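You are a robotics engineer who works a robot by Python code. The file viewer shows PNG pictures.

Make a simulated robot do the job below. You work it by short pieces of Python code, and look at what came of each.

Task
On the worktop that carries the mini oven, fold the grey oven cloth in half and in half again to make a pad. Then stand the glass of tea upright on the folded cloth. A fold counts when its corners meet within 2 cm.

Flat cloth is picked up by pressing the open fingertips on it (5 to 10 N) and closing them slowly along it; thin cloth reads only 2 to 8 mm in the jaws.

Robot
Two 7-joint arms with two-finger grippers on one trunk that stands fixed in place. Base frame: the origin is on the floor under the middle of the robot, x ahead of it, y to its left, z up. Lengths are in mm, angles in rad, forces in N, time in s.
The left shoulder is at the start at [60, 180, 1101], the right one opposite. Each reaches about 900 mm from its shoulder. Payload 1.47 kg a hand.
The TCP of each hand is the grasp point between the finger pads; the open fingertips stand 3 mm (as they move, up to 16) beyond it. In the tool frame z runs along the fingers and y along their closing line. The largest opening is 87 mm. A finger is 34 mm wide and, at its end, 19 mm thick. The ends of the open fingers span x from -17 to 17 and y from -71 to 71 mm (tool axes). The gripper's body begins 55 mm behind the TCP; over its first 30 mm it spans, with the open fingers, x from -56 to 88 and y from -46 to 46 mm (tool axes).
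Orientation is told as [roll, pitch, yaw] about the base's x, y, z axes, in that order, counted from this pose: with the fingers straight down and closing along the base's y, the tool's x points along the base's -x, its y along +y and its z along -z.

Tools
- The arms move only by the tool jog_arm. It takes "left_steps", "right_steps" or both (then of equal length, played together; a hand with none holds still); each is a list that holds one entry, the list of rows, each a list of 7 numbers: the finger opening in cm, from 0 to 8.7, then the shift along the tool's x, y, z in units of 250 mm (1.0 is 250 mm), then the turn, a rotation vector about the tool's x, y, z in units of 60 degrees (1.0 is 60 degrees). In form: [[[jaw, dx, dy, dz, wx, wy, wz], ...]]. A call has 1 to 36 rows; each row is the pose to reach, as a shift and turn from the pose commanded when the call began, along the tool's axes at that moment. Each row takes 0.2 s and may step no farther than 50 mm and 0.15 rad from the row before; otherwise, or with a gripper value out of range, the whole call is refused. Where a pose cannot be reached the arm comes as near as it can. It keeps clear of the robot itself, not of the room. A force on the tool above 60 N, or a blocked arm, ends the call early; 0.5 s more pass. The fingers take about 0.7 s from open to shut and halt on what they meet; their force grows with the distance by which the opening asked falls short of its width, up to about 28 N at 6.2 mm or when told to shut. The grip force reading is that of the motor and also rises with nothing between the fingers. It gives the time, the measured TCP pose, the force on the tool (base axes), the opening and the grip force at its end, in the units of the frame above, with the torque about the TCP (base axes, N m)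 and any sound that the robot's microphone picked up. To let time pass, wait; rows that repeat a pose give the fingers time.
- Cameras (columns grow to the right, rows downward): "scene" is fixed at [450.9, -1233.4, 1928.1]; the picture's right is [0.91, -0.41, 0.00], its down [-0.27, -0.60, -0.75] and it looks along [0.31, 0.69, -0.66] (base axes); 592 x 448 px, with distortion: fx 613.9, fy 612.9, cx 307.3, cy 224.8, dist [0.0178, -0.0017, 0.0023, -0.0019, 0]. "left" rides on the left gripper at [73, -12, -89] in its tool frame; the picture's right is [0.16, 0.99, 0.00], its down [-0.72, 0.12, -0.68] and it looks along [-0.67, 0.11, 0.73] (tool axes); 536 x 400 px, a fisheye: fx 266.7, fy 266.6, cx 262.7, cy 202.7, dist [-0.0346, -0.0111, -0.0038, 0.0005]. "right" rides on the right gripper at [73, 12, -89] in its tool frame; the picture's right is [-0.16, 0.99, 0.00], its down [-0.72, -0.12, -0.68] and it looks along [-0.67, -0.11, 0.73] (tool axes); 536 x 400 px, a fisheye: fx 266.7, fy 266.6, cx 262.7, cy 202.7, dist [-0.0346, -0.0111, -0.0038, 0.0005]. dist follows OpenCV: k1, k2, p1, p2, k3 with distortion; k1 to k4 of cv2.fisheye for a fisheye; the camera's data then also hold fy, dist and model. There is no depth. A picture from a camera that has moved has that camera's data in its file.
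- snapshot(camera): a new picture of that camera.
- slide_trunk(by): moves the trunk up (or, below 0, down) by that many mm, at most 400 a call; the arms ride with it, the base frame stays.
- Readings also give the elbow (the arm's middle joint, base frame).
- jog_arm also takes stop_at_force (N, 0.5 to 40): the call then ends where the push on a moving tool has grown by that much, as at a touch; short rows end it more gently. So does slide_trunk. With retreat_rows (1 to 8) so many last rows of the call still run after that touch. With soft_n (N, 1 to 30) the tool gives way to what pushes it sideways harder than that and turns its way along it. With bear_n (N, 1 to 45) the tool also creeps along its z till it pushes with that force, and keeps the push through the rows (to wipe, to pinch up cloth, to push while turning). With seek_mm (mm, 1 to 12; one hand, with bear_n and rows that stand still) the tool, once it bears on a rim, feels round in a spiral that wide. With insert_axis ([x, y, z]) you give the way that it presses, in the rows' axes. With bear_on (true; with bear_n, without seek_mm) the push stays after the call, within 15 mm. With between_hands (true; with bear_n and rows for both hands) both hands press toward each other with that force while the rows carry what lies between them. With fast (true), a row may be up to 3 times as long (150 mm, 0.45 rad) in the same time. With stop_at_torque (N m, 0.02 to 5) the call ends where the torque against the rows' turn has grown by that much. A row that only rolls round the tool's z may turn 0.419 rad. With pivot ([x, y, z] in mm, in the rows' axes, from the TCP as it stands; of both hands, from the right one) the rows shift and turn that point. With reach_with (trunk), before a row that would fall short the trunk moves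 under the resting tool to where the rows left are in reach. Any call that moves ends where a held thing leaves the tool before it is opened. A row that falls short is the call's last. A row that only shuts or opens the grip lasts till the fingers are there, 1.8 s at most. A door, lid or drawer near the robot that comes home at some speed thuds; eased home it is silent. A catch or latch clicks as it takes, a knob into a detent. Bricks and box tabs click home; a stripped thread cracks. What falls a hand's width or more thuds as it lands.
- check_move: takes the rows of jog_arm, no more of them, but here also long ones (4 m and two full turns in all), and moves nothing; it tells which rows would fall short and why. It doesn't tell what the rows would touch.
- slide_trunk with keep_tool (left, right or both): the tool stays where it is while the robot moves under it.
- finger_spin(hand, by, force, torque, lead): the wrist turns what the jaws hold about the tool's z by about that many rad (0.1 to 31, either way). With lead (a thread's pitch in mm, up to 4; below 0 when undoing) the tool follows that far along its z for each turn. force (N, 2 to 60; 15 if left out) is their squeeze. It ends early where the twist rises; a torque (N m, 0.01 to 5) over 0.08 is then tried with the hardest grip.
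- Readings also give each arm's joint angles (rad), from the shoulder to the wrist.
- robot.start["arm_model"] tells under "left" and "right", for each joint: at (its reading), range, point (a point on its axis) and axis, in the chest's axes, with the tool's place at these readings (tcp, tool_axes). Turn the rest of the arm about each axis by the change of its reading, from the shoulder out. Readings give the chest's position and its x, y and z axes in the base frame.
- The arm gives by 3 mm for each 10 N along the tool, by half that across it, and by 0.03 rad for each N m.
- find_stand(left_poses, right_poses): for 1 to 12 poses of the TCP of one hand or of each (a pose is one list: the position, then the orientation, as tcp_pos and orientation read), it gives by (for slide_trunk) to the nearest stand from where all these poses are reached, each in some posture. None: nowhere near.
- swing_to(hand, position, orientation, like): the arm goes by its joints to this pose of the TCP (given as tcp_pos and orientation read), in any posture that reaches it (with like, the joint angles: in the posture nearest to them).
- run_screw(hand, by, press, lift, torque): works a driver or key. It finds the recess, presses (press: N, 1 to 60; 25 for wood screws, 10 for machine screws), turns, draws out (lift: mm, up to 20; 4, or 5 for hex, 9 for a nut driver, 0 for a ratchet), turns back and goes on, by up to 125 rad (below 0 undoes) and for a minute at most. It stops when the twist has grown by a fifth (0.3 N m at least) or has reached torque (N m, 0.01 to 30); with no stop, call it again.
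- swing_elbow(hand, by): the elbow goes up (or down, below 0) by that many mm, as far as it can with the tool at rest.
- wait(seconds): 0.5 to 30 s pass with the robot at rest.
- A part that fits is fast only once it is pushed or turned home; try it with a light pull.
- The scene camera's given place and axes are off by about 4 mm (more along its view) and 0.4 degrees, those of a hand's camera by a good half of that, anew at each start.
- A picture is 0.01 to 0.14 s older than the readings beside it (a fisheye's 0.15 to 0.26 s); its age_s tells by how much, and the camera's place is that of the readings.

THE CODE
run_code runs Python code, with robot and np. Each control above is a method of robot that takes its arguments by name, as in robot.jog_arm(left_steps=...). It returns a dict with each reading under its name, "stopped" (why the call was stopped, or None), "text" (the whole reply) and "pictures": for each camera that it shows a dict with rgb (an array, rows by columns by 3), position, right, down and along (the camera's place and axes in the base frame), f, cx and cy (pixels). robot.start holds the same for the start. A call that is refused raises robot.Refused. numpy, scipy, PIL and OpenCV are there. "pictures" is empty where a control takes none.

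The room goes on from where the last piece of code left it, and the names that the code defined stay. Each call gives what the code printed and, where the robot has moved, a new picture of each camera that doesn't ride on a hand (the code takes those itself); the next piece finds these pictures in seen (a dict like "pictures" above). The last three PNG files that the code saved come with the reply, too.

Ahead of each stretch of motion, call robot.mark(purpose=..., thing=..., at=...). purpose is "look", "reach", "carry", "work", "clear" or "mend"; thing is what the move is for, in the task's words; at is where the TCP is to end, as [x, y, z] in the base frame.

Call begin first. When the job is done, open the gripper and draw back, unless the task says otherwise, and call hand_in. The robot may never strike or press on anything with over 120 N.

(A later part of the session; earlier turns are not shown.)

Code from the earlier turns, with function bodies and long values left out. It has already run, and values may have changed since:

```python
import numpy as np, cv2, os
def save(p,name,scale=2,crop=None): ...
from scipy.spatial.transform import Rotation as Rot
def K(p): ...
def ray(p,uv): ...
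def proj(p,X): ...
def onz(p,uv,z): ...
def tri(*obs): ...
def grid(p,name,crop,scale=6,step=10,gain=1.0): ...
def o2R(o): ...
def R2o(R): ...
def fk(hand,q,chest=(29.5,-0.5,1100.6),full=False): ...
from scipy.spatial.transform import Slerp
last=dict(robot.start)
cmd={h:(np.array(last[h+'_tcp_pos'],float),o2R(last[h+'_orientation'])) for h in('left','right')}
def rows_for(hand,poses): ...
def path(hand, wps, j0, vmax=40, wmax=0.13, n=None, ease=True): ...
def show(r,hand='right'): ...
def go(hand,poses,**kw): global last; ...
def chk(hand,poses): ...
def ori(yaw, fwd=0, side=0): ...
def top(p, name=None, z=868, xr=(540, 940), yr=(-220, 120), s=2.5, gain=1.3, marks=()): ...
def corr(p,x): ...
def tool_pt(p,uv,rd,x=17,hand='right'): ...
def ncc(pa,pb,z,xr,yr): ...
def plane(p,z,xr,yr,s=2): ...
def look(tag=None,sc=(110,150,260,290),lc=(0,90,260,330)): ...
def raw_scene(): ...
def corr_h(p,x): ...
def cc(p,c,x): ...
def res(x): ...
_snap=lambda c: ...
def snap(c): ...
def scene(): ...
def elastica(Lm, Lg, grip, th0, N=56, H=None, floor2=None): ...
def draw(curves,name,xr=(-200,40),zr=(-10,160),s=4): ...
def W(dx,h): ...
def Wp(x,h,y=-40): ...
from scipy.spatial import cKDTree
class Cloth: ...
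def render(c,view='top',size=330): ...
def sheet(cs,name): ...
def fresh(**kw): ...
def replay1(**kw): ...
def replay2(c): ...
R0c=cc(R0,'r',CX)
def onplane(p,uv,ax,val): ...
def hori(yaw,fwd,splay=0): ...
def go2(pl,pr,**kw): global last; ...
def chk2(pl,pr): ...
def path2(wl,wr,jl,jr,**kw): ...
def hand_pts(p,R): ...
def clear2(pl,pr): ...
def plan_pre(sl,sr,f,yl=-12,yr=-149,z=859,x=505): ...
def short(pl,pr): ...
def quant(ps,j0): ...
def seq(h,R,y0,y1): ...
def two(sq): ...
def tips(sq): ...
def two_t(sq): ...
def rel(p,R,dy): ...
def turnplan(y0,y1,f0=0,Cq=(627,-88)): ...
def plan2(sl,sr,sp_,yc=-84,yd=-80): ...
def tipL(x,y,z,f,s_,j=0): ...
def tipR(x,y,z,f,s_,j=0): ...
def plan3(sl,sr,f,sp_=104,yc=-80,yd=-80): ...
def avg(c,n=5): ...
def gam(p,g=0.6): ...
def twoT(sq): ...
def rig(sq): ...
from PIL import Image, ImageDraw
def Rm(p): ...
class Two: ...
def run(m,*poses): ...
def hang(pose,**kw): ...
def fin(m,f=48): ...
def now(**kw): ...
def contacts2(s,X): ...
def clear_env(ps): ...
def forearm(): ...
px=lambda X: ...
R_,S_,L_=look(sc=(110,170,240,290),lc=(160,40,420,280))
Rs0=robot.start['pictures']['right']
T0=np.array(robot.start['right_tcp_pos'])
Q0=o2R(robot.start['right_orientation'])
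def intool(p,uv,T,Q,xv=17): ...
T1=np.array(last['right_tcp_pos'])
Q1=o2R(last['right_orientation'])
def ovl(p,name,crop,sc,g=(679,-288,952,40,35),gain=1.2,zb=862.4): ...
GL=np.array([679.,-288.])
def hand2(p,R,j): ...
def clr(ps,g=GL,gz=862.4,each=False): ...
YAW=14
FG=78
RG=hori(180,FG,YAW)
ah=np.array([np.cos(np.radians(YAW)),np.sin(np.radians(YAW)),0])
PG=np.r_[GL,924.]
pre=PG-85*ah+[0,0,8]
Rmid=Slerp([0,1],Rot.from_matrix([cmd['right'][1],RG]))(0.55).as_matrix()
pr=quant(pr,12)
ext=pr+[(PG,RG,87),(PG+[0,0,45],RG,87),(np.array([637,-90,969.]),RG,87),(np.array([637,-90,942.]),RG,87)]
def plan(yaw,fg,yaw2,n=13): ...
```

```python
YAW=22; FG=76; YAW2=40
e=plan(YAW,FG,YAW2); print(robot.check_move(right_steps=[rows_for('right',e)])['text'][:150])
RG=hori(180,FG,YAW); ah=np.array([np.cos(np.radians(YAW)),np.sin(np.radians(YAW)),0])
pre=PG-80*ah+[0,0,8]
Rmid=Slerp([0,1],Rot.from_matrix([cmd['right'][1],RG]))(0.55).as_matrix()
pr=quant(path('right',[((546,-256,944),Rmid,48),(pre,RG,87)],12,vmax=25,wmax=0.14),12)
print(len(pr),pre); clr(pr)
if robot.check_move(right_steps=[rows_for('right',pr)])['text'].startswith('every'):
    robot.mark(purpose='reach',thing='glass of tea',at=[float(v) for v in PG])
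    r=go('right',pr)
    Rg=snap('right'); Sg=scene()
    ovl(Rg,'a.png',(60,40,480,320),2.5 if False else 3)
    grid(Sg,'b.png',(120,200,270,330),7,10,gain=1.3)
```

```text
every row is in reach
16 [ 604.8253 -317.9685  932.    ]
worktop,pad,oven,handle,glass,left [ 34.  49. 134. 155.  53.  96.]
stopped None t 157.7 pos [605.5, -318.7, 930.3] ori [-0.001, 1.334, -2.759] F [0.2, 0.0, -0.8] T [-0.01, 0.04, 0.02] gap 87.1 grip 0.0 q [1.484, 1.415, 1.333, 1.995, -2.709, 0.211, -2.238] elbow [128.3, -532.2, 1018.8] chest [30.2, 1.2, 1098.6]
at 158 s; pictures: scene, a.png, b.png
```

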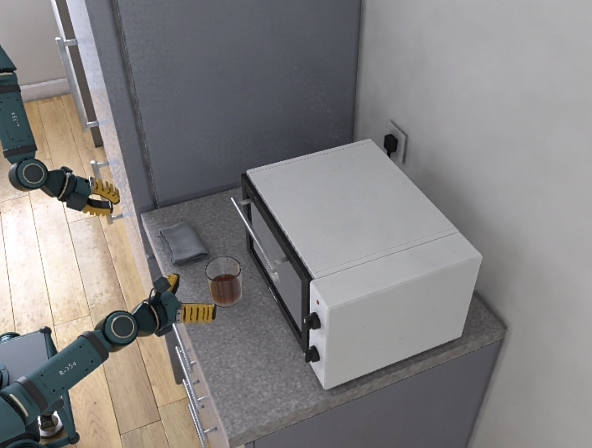

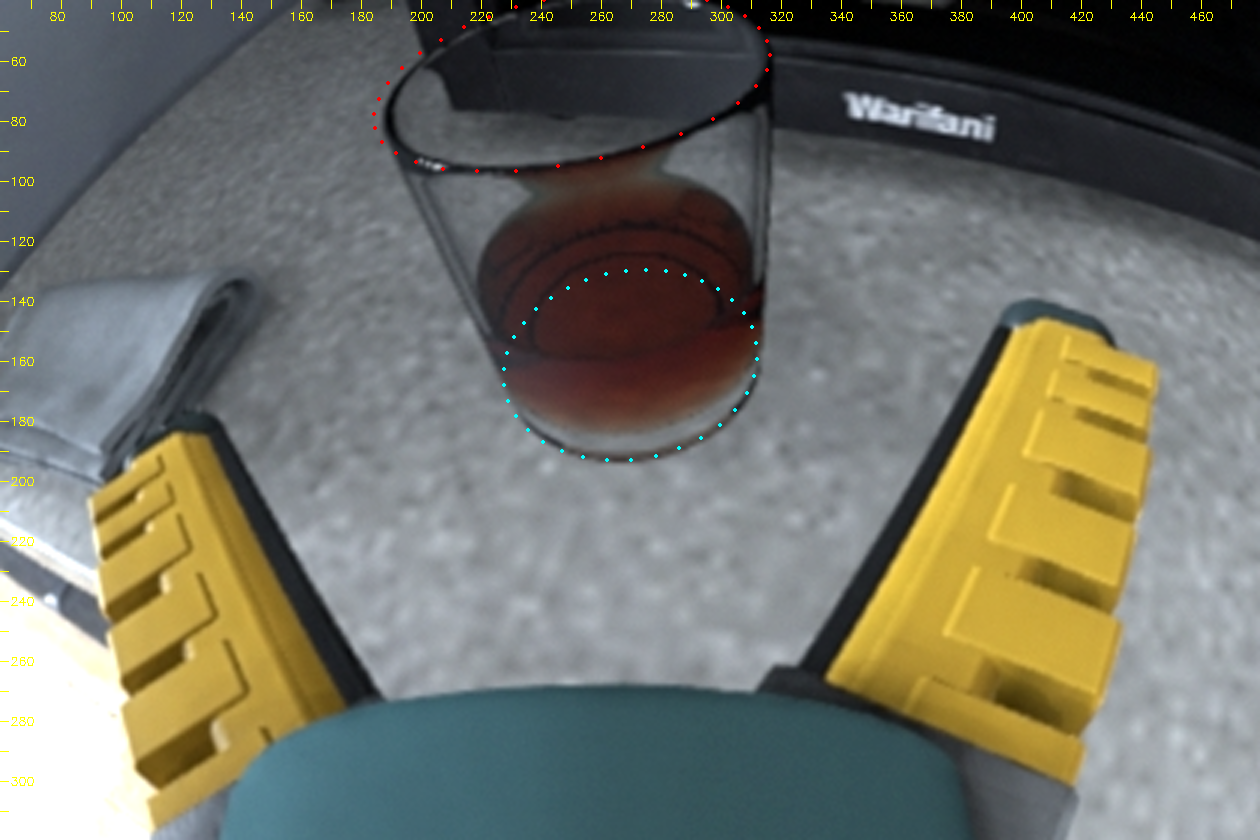

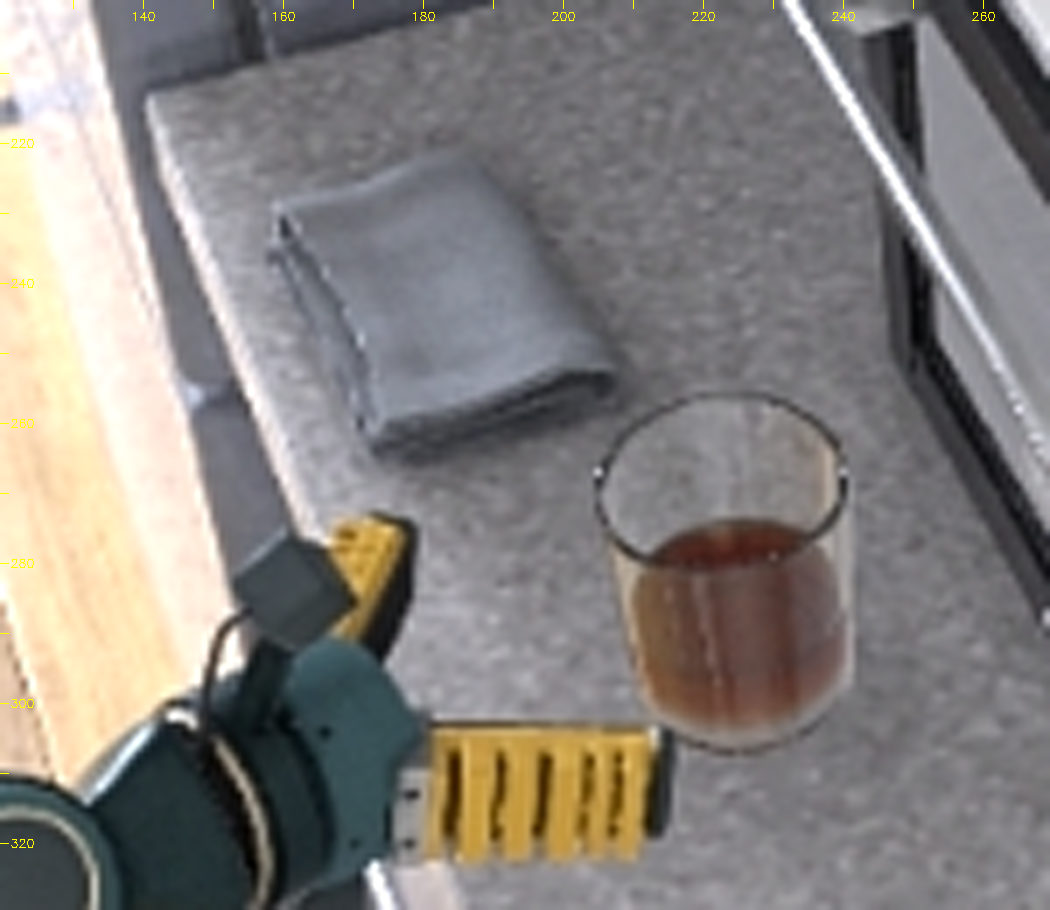

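```python
lat=np.array([-ah[1],ah[0],0])
PG2=PG-2*ah-0.5*lat+[0,0,1]
pr=path('right',[(PG2,RG,87)],87,vmax=16)
pr+= [(PG2,RG,j) for j in (87,81,75,69,63,56,50)]
clr(pr[:-6]); chk('right',pr)
robot.mark(purpose='reach',thing='glass of tea',at=[float(v) for v in PG2])
r=go('right',pr); print(r['text'][-400:])
Rg=snap('right'); Sg=scene()
ovl(Rg,'a.png',(60,20,480,320),3)
ovl(Sg,'b.png',(160,230,270,340),9)
```

```text
worktop,pad,oven,handle,glass,left [ 22.  74.  62.  87.   4. 262.]
every row is in reach
stopped None t 162.4 pos [676.5, -289.5, 924.4] ori [-0.005, 1.334, -2.766] F [0.8, -0.7, 0.3] T [-0.02, -0.01, -0.03] gap 73.8 grip 25.2 q [1.283, 1.506, 1.349, 1.794, -2.583, 0.246, -2.395] elbow [194.3, -504.0, 998.7] chest [29.4, -0.1, 1100.3]
2, -0.01, -0.03]
right_finger_gap: 73.8
right_gripper_force: 25.2
right_joint angles: [1.283, 1.506, 1.349, 1.794, -2.583, 0.246, -2.395]
right_elbow: [194.3, -504.0, 998.7]
right joints allow a turn about the tool's z of: [6.283, -0.873]
trunk travel left (down, up): [-98.0, 132.0]
chest position: [29.4, -0.1, 1100.3]
chest axes: [[1.0, 0.0, 0.0], [0.0, 1.0, 0.0], [0.0, 0.0, 1.0]]
stops so far: 1
at 162 s; pictures: scene, a.png, b.png
```

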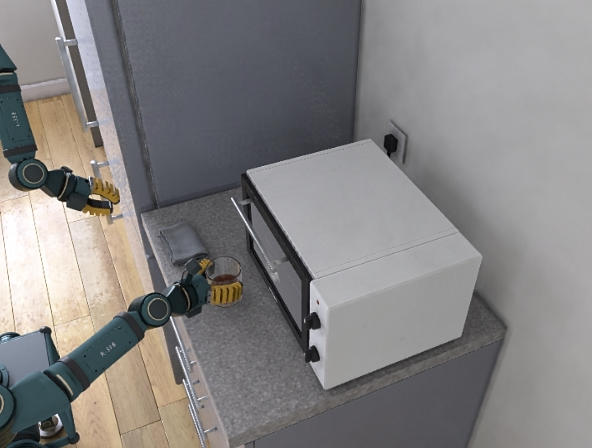

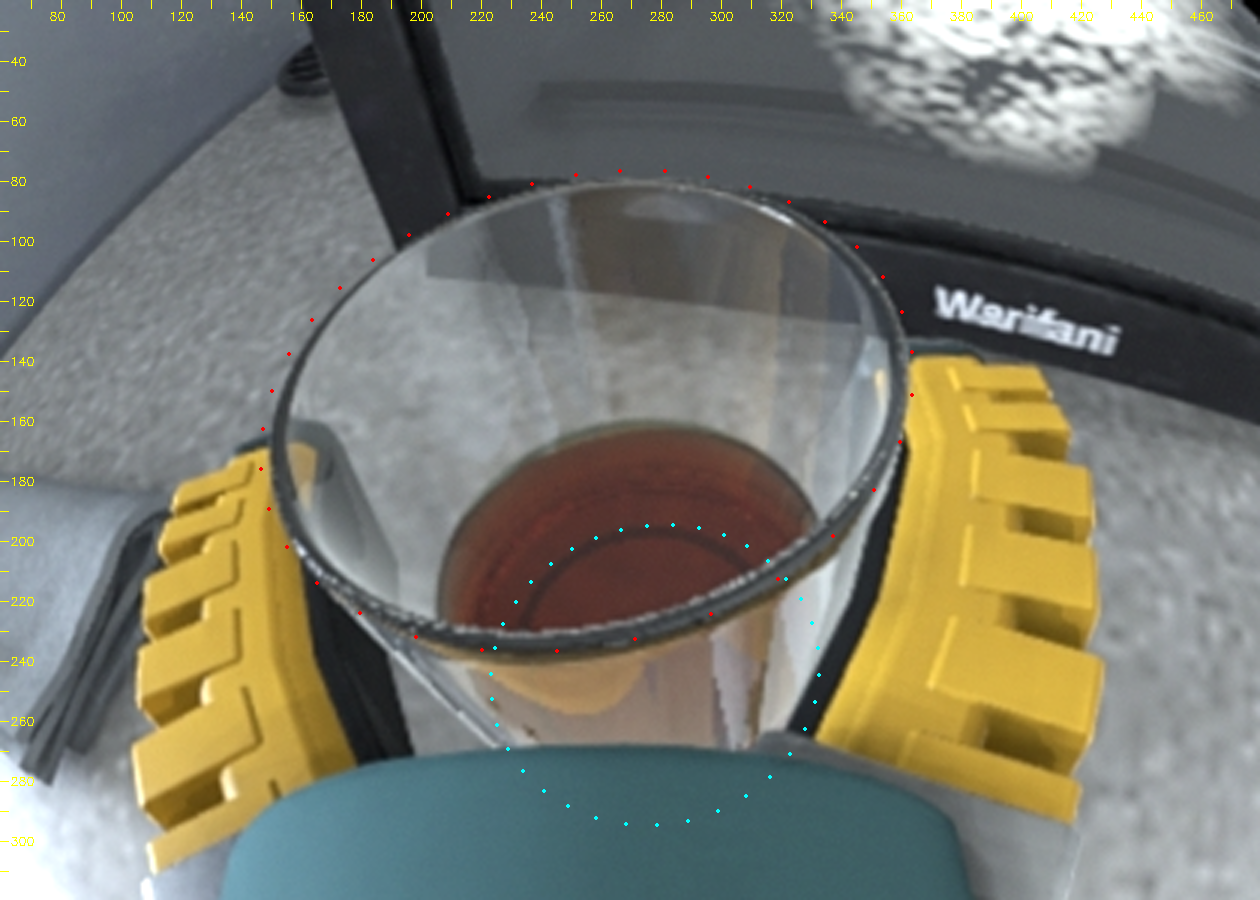

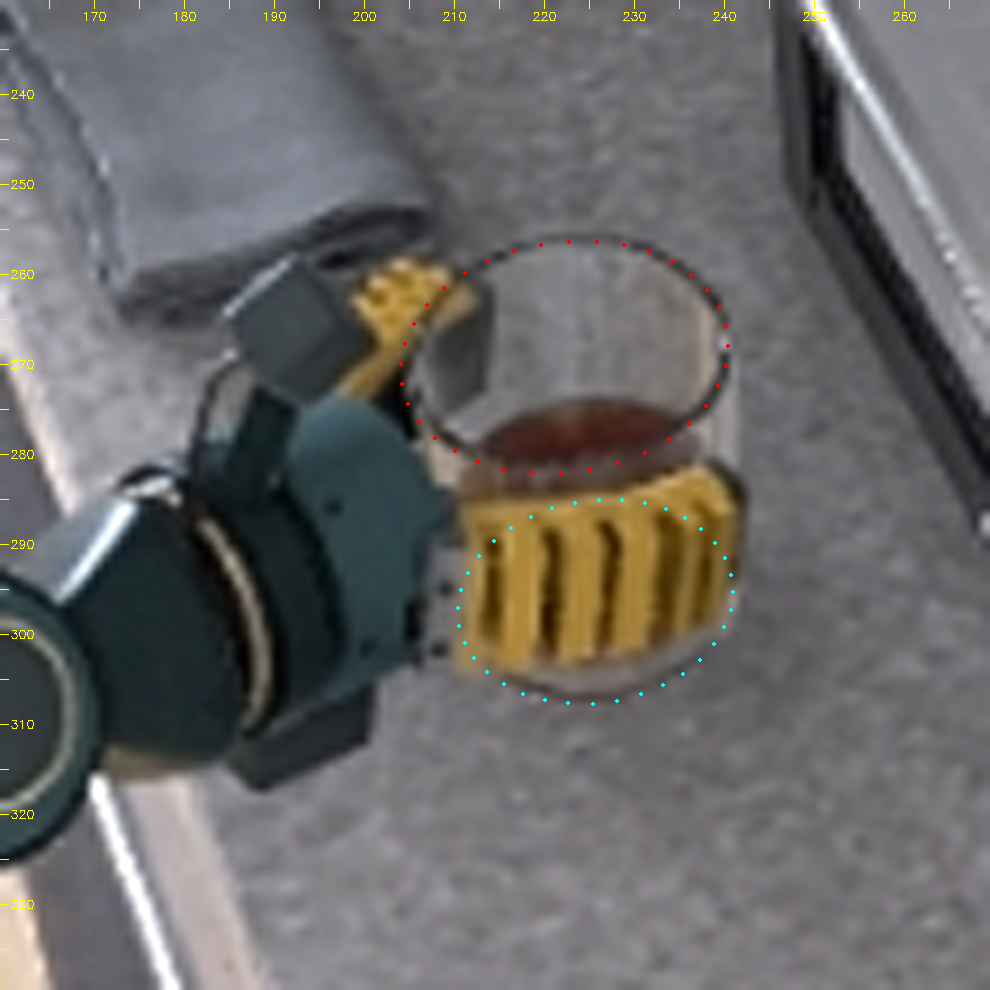

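```python
Rg0=Rg
pr=[(PG2+np.array([0,0,dz]),RG,50) for dz in (1,4,9,16,24,32,38,41)]
robot.mark(purpose='carry',thing='glass of tea',at=[635.,-92.,942.])
r=go('right',pr); print(r['text'][-120:])
Rg=snap('right'); Sg=scene()
Tn=np.array(r['right_tcp_pos']); dzz=Tn[2]-924.4
ovl(Rg,'a.png',(60,20,480,320),3,g=(679+Tn[0]-676.5,-288+Tn[1]+289.5,952+dzz,40,35),zb=862.4+dzz)
ovl(Sg,'b.png',(150,215,270,335),8,g=(679+Tn[0]-676.5,-288+Tn[1]+289.5,952+dzz,40,35),zb=862.4+dzz)
```

```text
stopped None t 164.5 pos [677.5, -288.8, 965.8] ori [-0.009, 1.334, -2.771] F [0.5, 0.6, -4.6] T [-0.01, 0.01, 0.01] gap 73.8 grip 25.2 q [1.271, 1.412, 1.377, 1.833, -2.525, 0.272, -2.353] elbow [202.4, -513.3, 1030.1] chest [29.7, -0.2, 1100.2]
tion: [29.7, -0.2, 1100.2]
chest axes: [[1.0, 0.0, -0.0003], [0.0, 1.0, 0.0001], [0.0003, -0.0001, 1.0]]
stops so far: 1
at 164 s; pictures: scene, a.png, b.png
```

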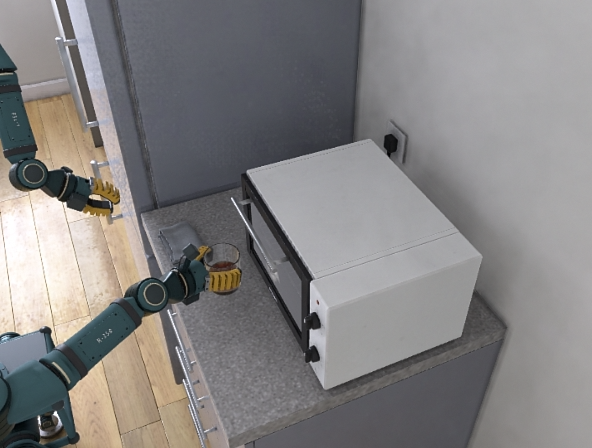

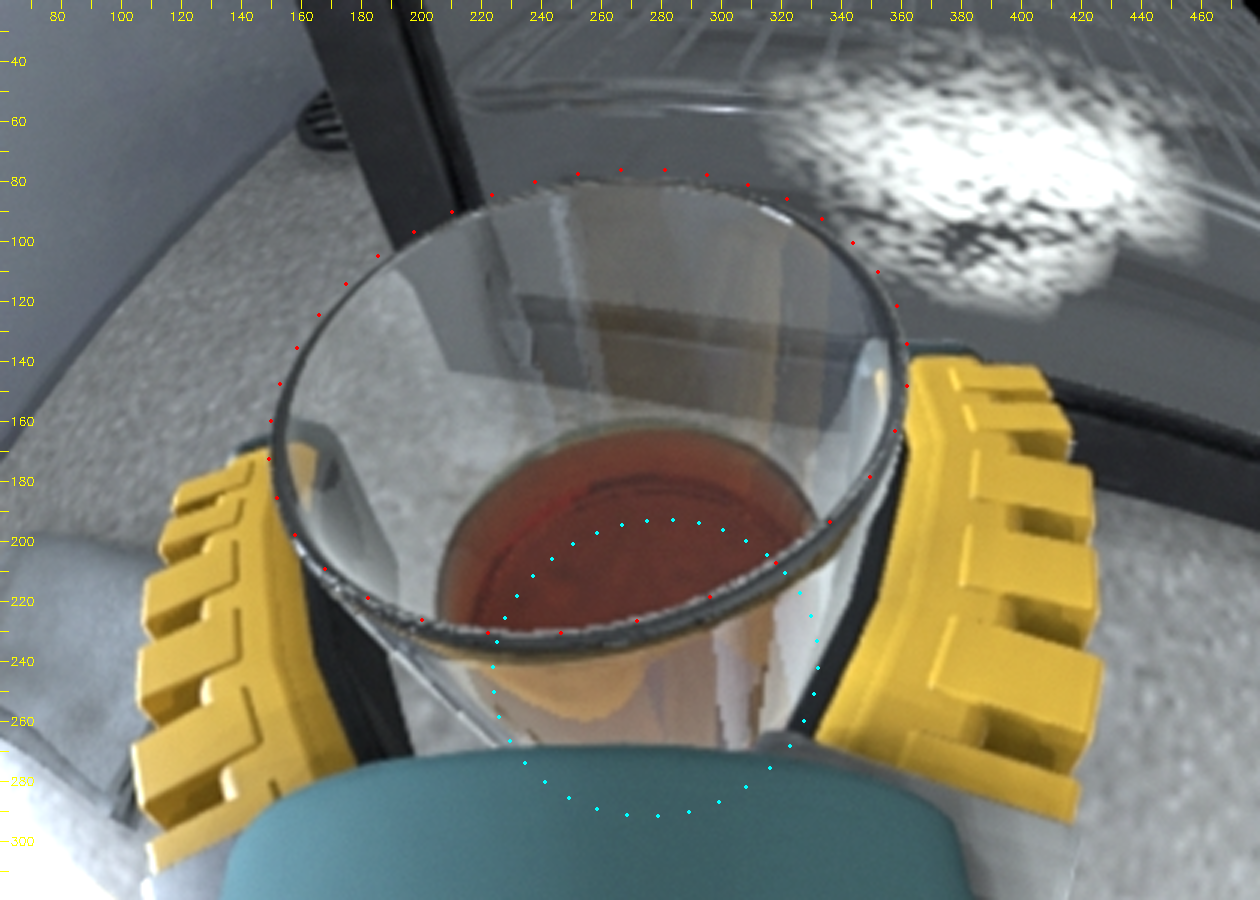

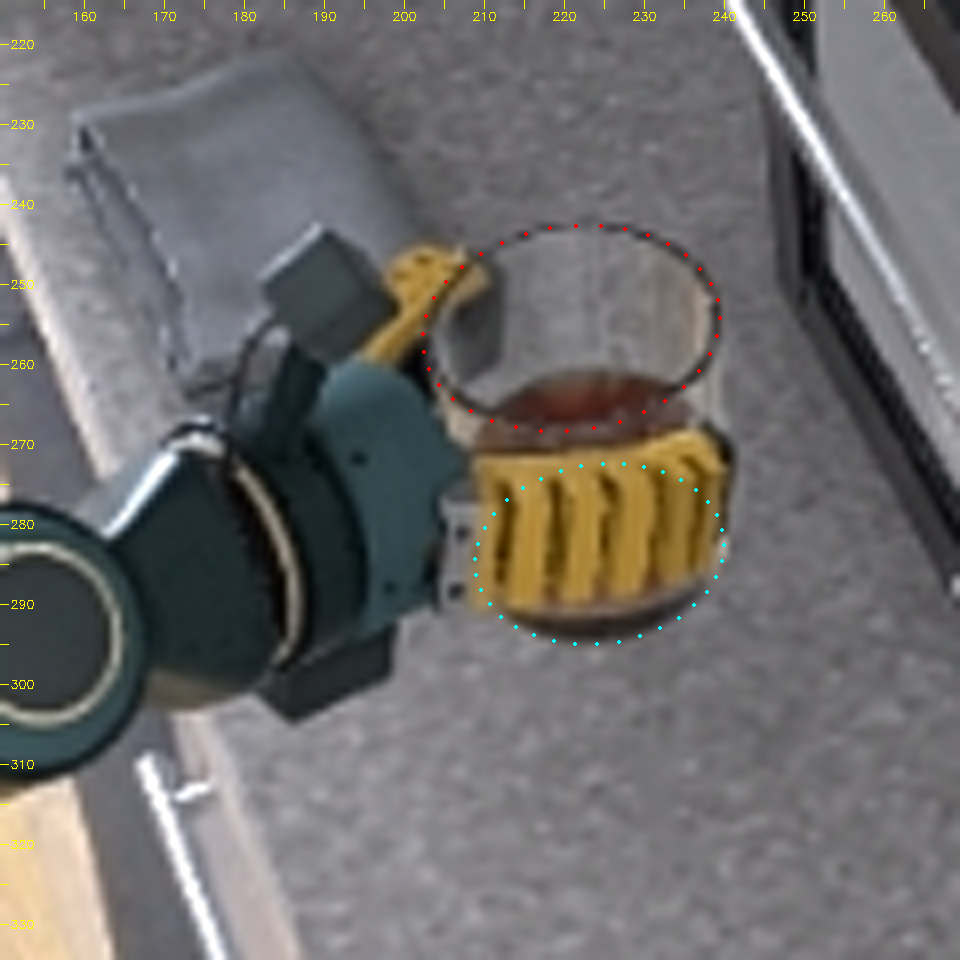

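```python
R2=hori(180,FG,YAW2); PP=np.array([635.,-91.5,957.])
sl_=Slerp([0,1],Rot.from_matrix([RG,R2]))
pr=path('right',[((657,-195,971),sl_(.48).as_matrix(),50),((640,-115,967),sl_(.9).as_matrix(),50),(PP,R2,50)],50,vmax=20)
print(len(pr)); clr([(p,R,74) for p,R,j in pr],g=(0,0))
tx=robot.check_move(right_steps=[rows_for('right',pr+[(PP-[0,0,22],R2,50)])])['text']; print(tx)
if tx.startswith('every'):
    robot.mark(purpose='carry',thing='glass of tea',at=[635.,-91.5,942.])
    r=go('right',pr)
    Rg=snap('right'); Sg=scene(); Lg=snap('left')
    Tn=np.array(r['right_tcp_pos']); dzz=Tn[2]-924.4; gg=(Tn[0]+2,Tn[1]+1.7,952+dzz,40,35)
    ovl(Rg,'a.png',(60,20,480,320),3,g=gg,zb=862.4+dzz)
    ovl(Sg,'b.png',(130,180,240,290),9,g=gg,zb=862.4+dzz)
    ovl(Lg,'c.png',(190,70,390,270),5,g=gg,zb=862.4+dzz)
```

```text
14
worktop,pad,oven,handle,glass,left [ 54.  28.  63.  80. 437.  83.]
every row is in reach
stopped None t 167.7 pos [635.3, -92.3, 956.7] ori [-0.006, 1.326, -2.452] F [0.4, 0.0, -3.9] T [-0.03, 0.0, -0.01] gap 73.8 grip 24.4 q [1.066, 1.529, 1.318, 1.993, -2.566, 0.379, -2.391] elbow [267.9, -466.4, 1001.4] chest [32.3, 0.7, 1098.6]
at 168 s; pictures: scene, a.png, b.png, c.png
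```

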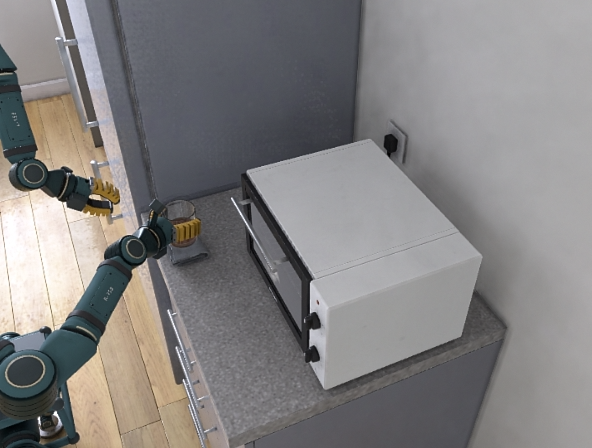

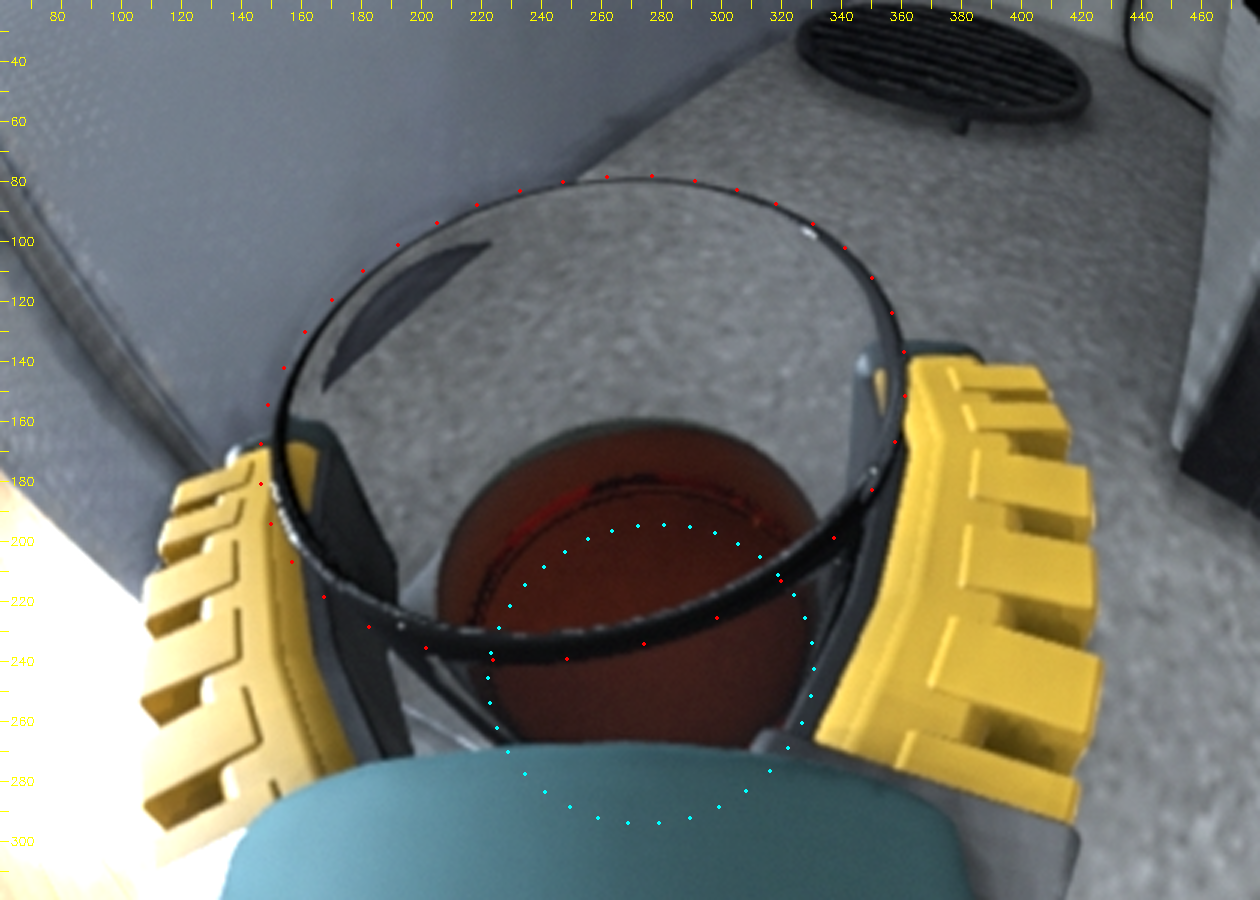

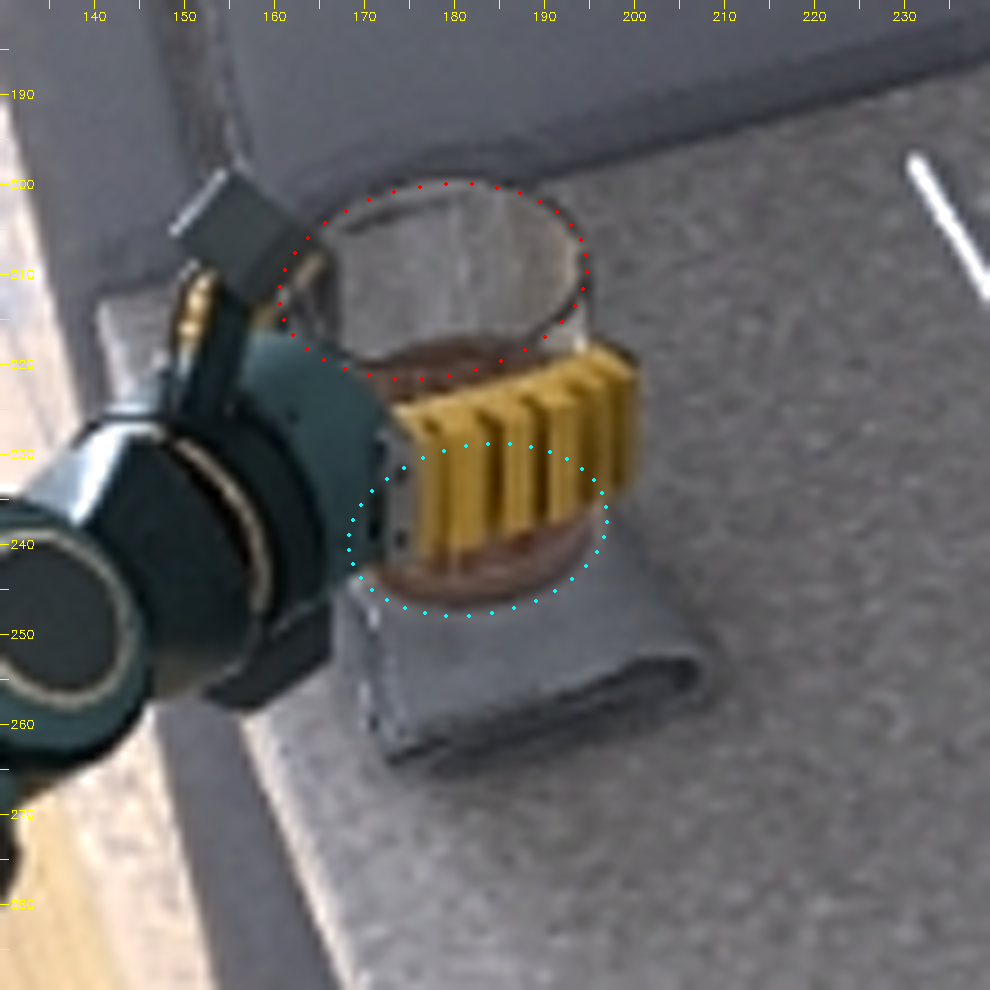

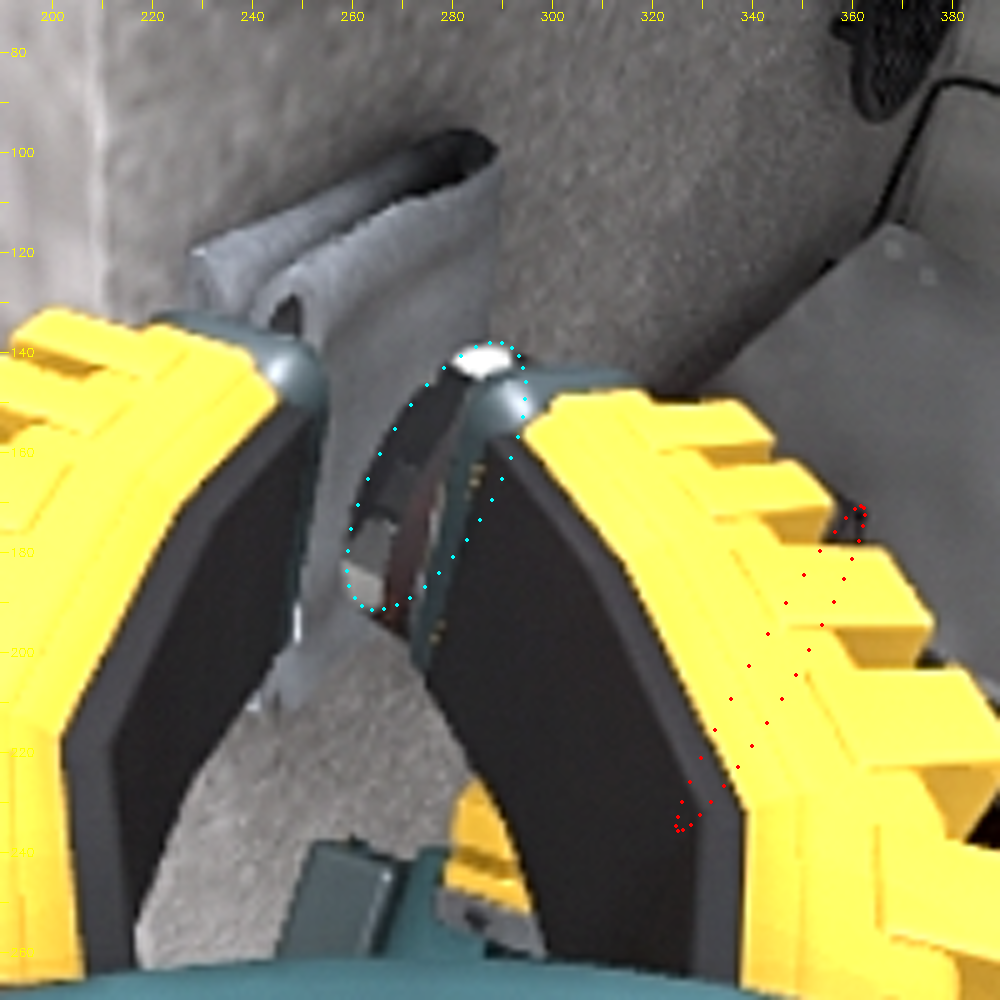

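```python
zs=[954,950.5,947.5,945.3]+list(np.arange(943.8,932,-1.2))
pr=[(np.array([635.,-91.,z]),R2,50) for z in zs]
robot.mark(purpose='carry',thing='glass of tea',at=[635.,-91.,941.])
r=go('right',pr,stop_at_force=4.0)
Rg=snap('right'); Sg=scene(); Lg=snap('left')
Tn=np.array(r['right_tcp_pos']); dzz=Tn[2]-924.4; gg=(Tn[0]+2,Tn[1]+1.7,952+dzz,40,35)
ovl(Rg,'a.png',(60,20,480,320),3,g=gg,zb=862.4+dzz)
ovl(Sg,'b.png',(130,180,240,290),9,g=gg,zb=862.4+dzz)
ovl(Lg,'c.png',(190,70,390,270),5,g=gg,zb=862.4+dzz)
```

```text
t: 170.4
left_tcp_pos: [497.0, 25.3, 972.2]
left_orientation: [0.912, 0.016, -1.673]
left_force: [-0.5, 0.0, 0.7]
left_torque: [0.03, 0.0, 0.02]
left_finger_gap: 14.3
left_gripper_force: 5.2
left_joint angles: [-0.052, 0.668, 0.408, 2.419, -2.416, 1.002, 0.798]
left_elbow: [312.7, 244.6, 1359.1]
right_tcp_pos: [636.4, -93.0, 942.7]
right_orientation: [-0.004, 1.326, -2.452]
right_force: [-0.2, 0.5, 0.1]
right_torque: [0.02, 0.0, 0.05]
right_finger_gap: 73.8
right_gripper_force: 25.1
right_joint angles: [1.075, 1.56, 1.3, 1.981, -2.597, 0.367, -2.398]
right_elbow: [264.7, -460.1, 989.3]
right joints allow a turn about the tool's z of: [6.109, -0.873]
trunk travel left (down, up): [-99.0, 131.0]
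chest position: [32.1, 0.7, 1098.6]
chest axes: [[1.0, 0.0, 0.0], [0.0, 1.0, 0.0], [0.0, 0.0, 1.0]]
stops so far: 1
stopped in row 11 (right hand): the force on the tool changed by as much as was asked; the commanded pose now lies on the row's line, as far along as the tool got
at 170 s; pictures: scene, a.png, b.png, c.png
```

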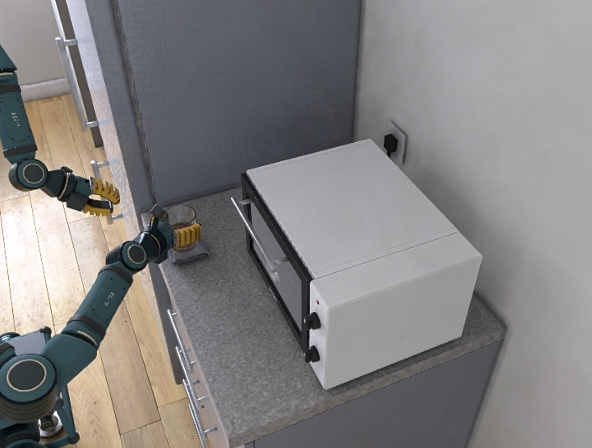

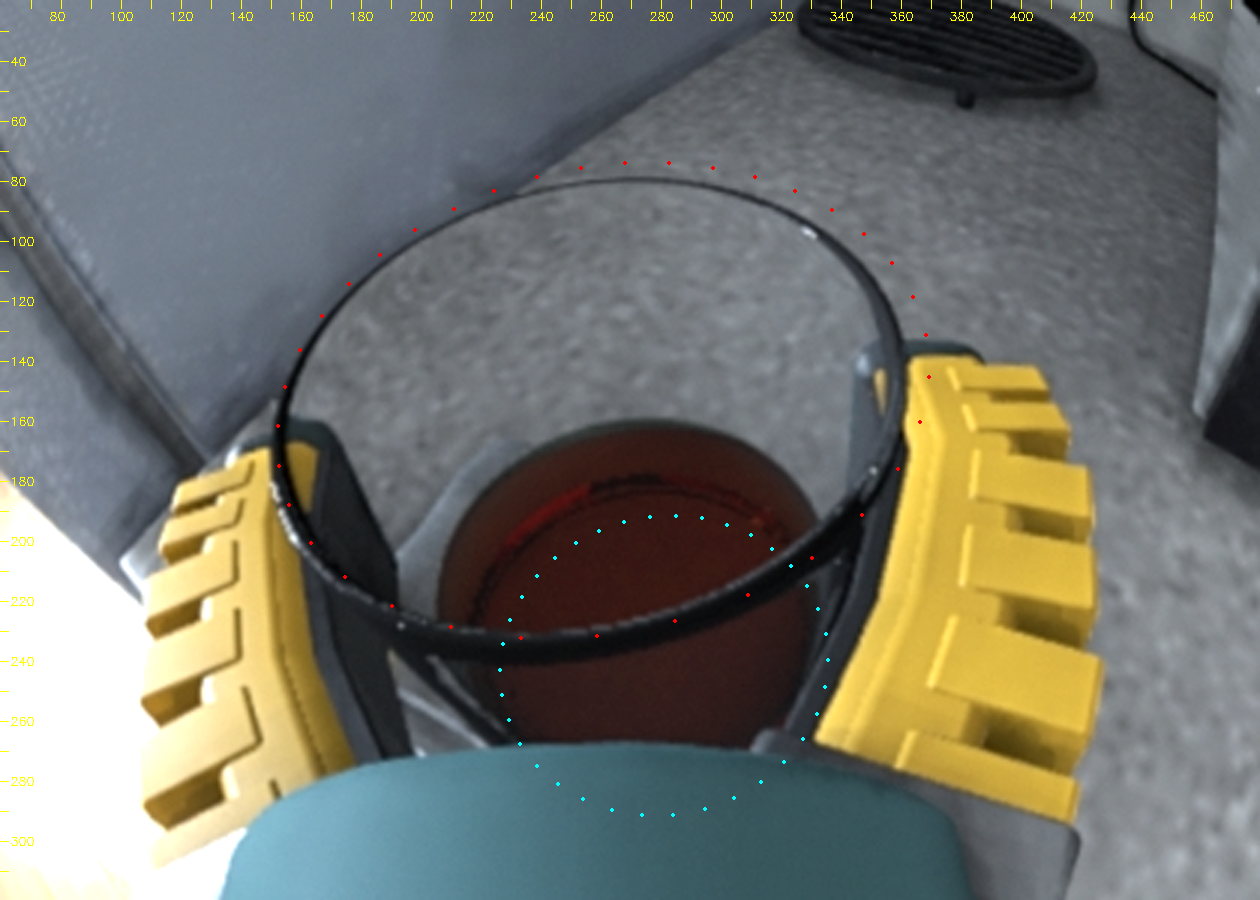

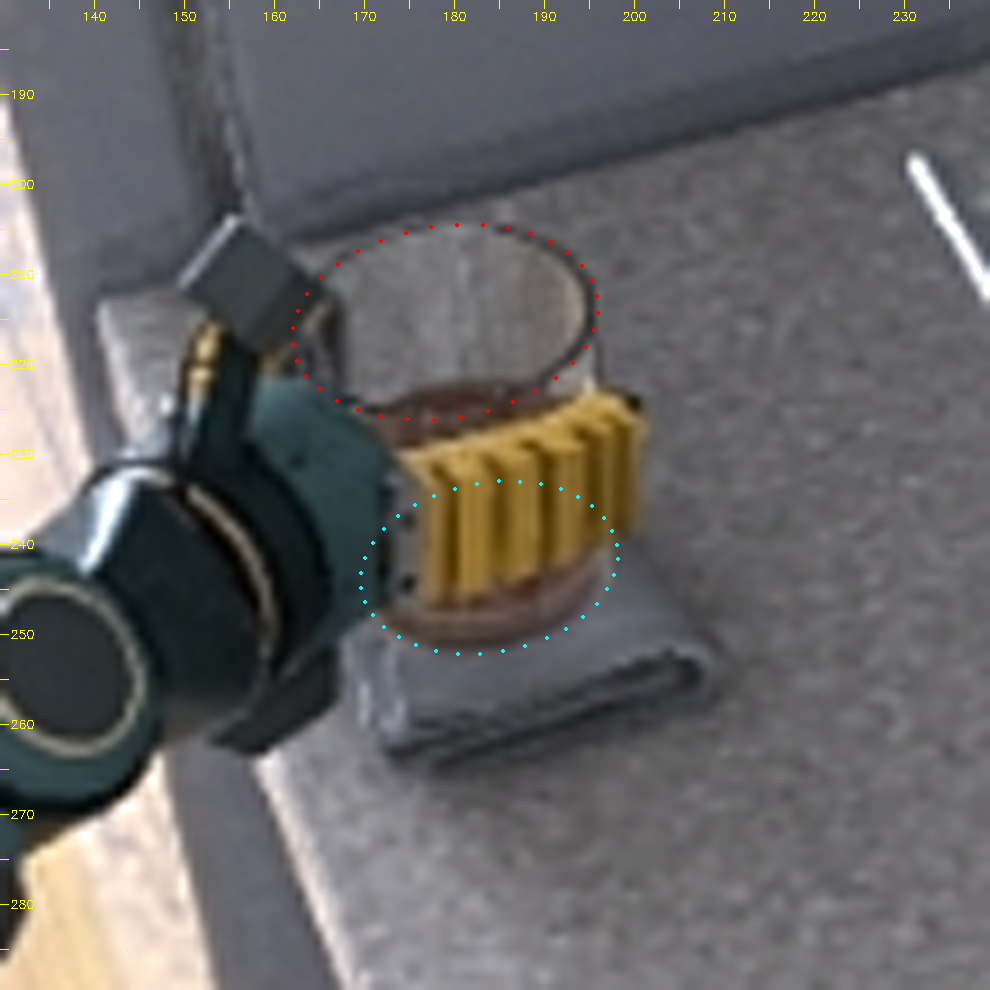

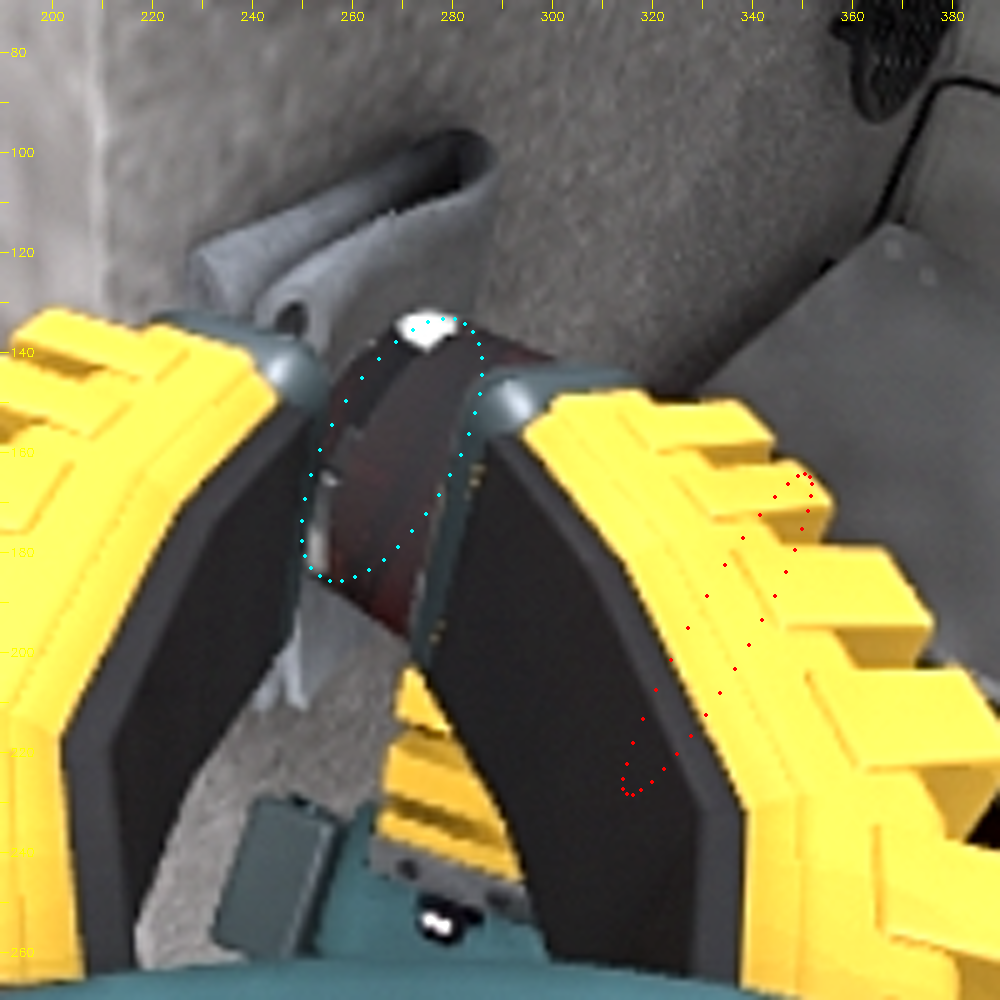

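```python
p0,R0=cmd['right']
pr=[(p0,R0,j) for j in (70,76,81,87,87)]
robot.mark(purpose='clear',thing='glass of tea',at=[float(v) for v in p0-110*np.array([np.cos(np.radians(40)),np.sin(np.radians(40)),-0.3])])
r=go('right',pr)
Rg=snap('right'); Sg=scene(); Lg=snap('left')
gg=(637,-90.5,970.3,40,35)
ovl(Rg,'a.png',(60,20,480,320),3,g=gg,zb=880.7)
ovl(Sg,'b.png',(130,180,240,290),9,g=gg,zb=880.7)
ovl(Lg,'c.png',(190,70,390,270),5,g=gg,zb=880.7)
```

```text
stopped None t 172.1 pos [636.4, -93.0, 942.6] ori [-0.004, 1.326, -2.451] F [-0.5, -0.3, -0.3] T [0.01, -0.03, 0.02] gap 86.6 grip 0.1 q [1.075, 1.56, 1.299, 1.981, -2.597, 0.365, -2.398] elbow [264.7, -460.1, 989.3] chest [32.1, 0.7, 1098.6]
at 172 s; pictures: scene, a.png, b.png, c.png
```

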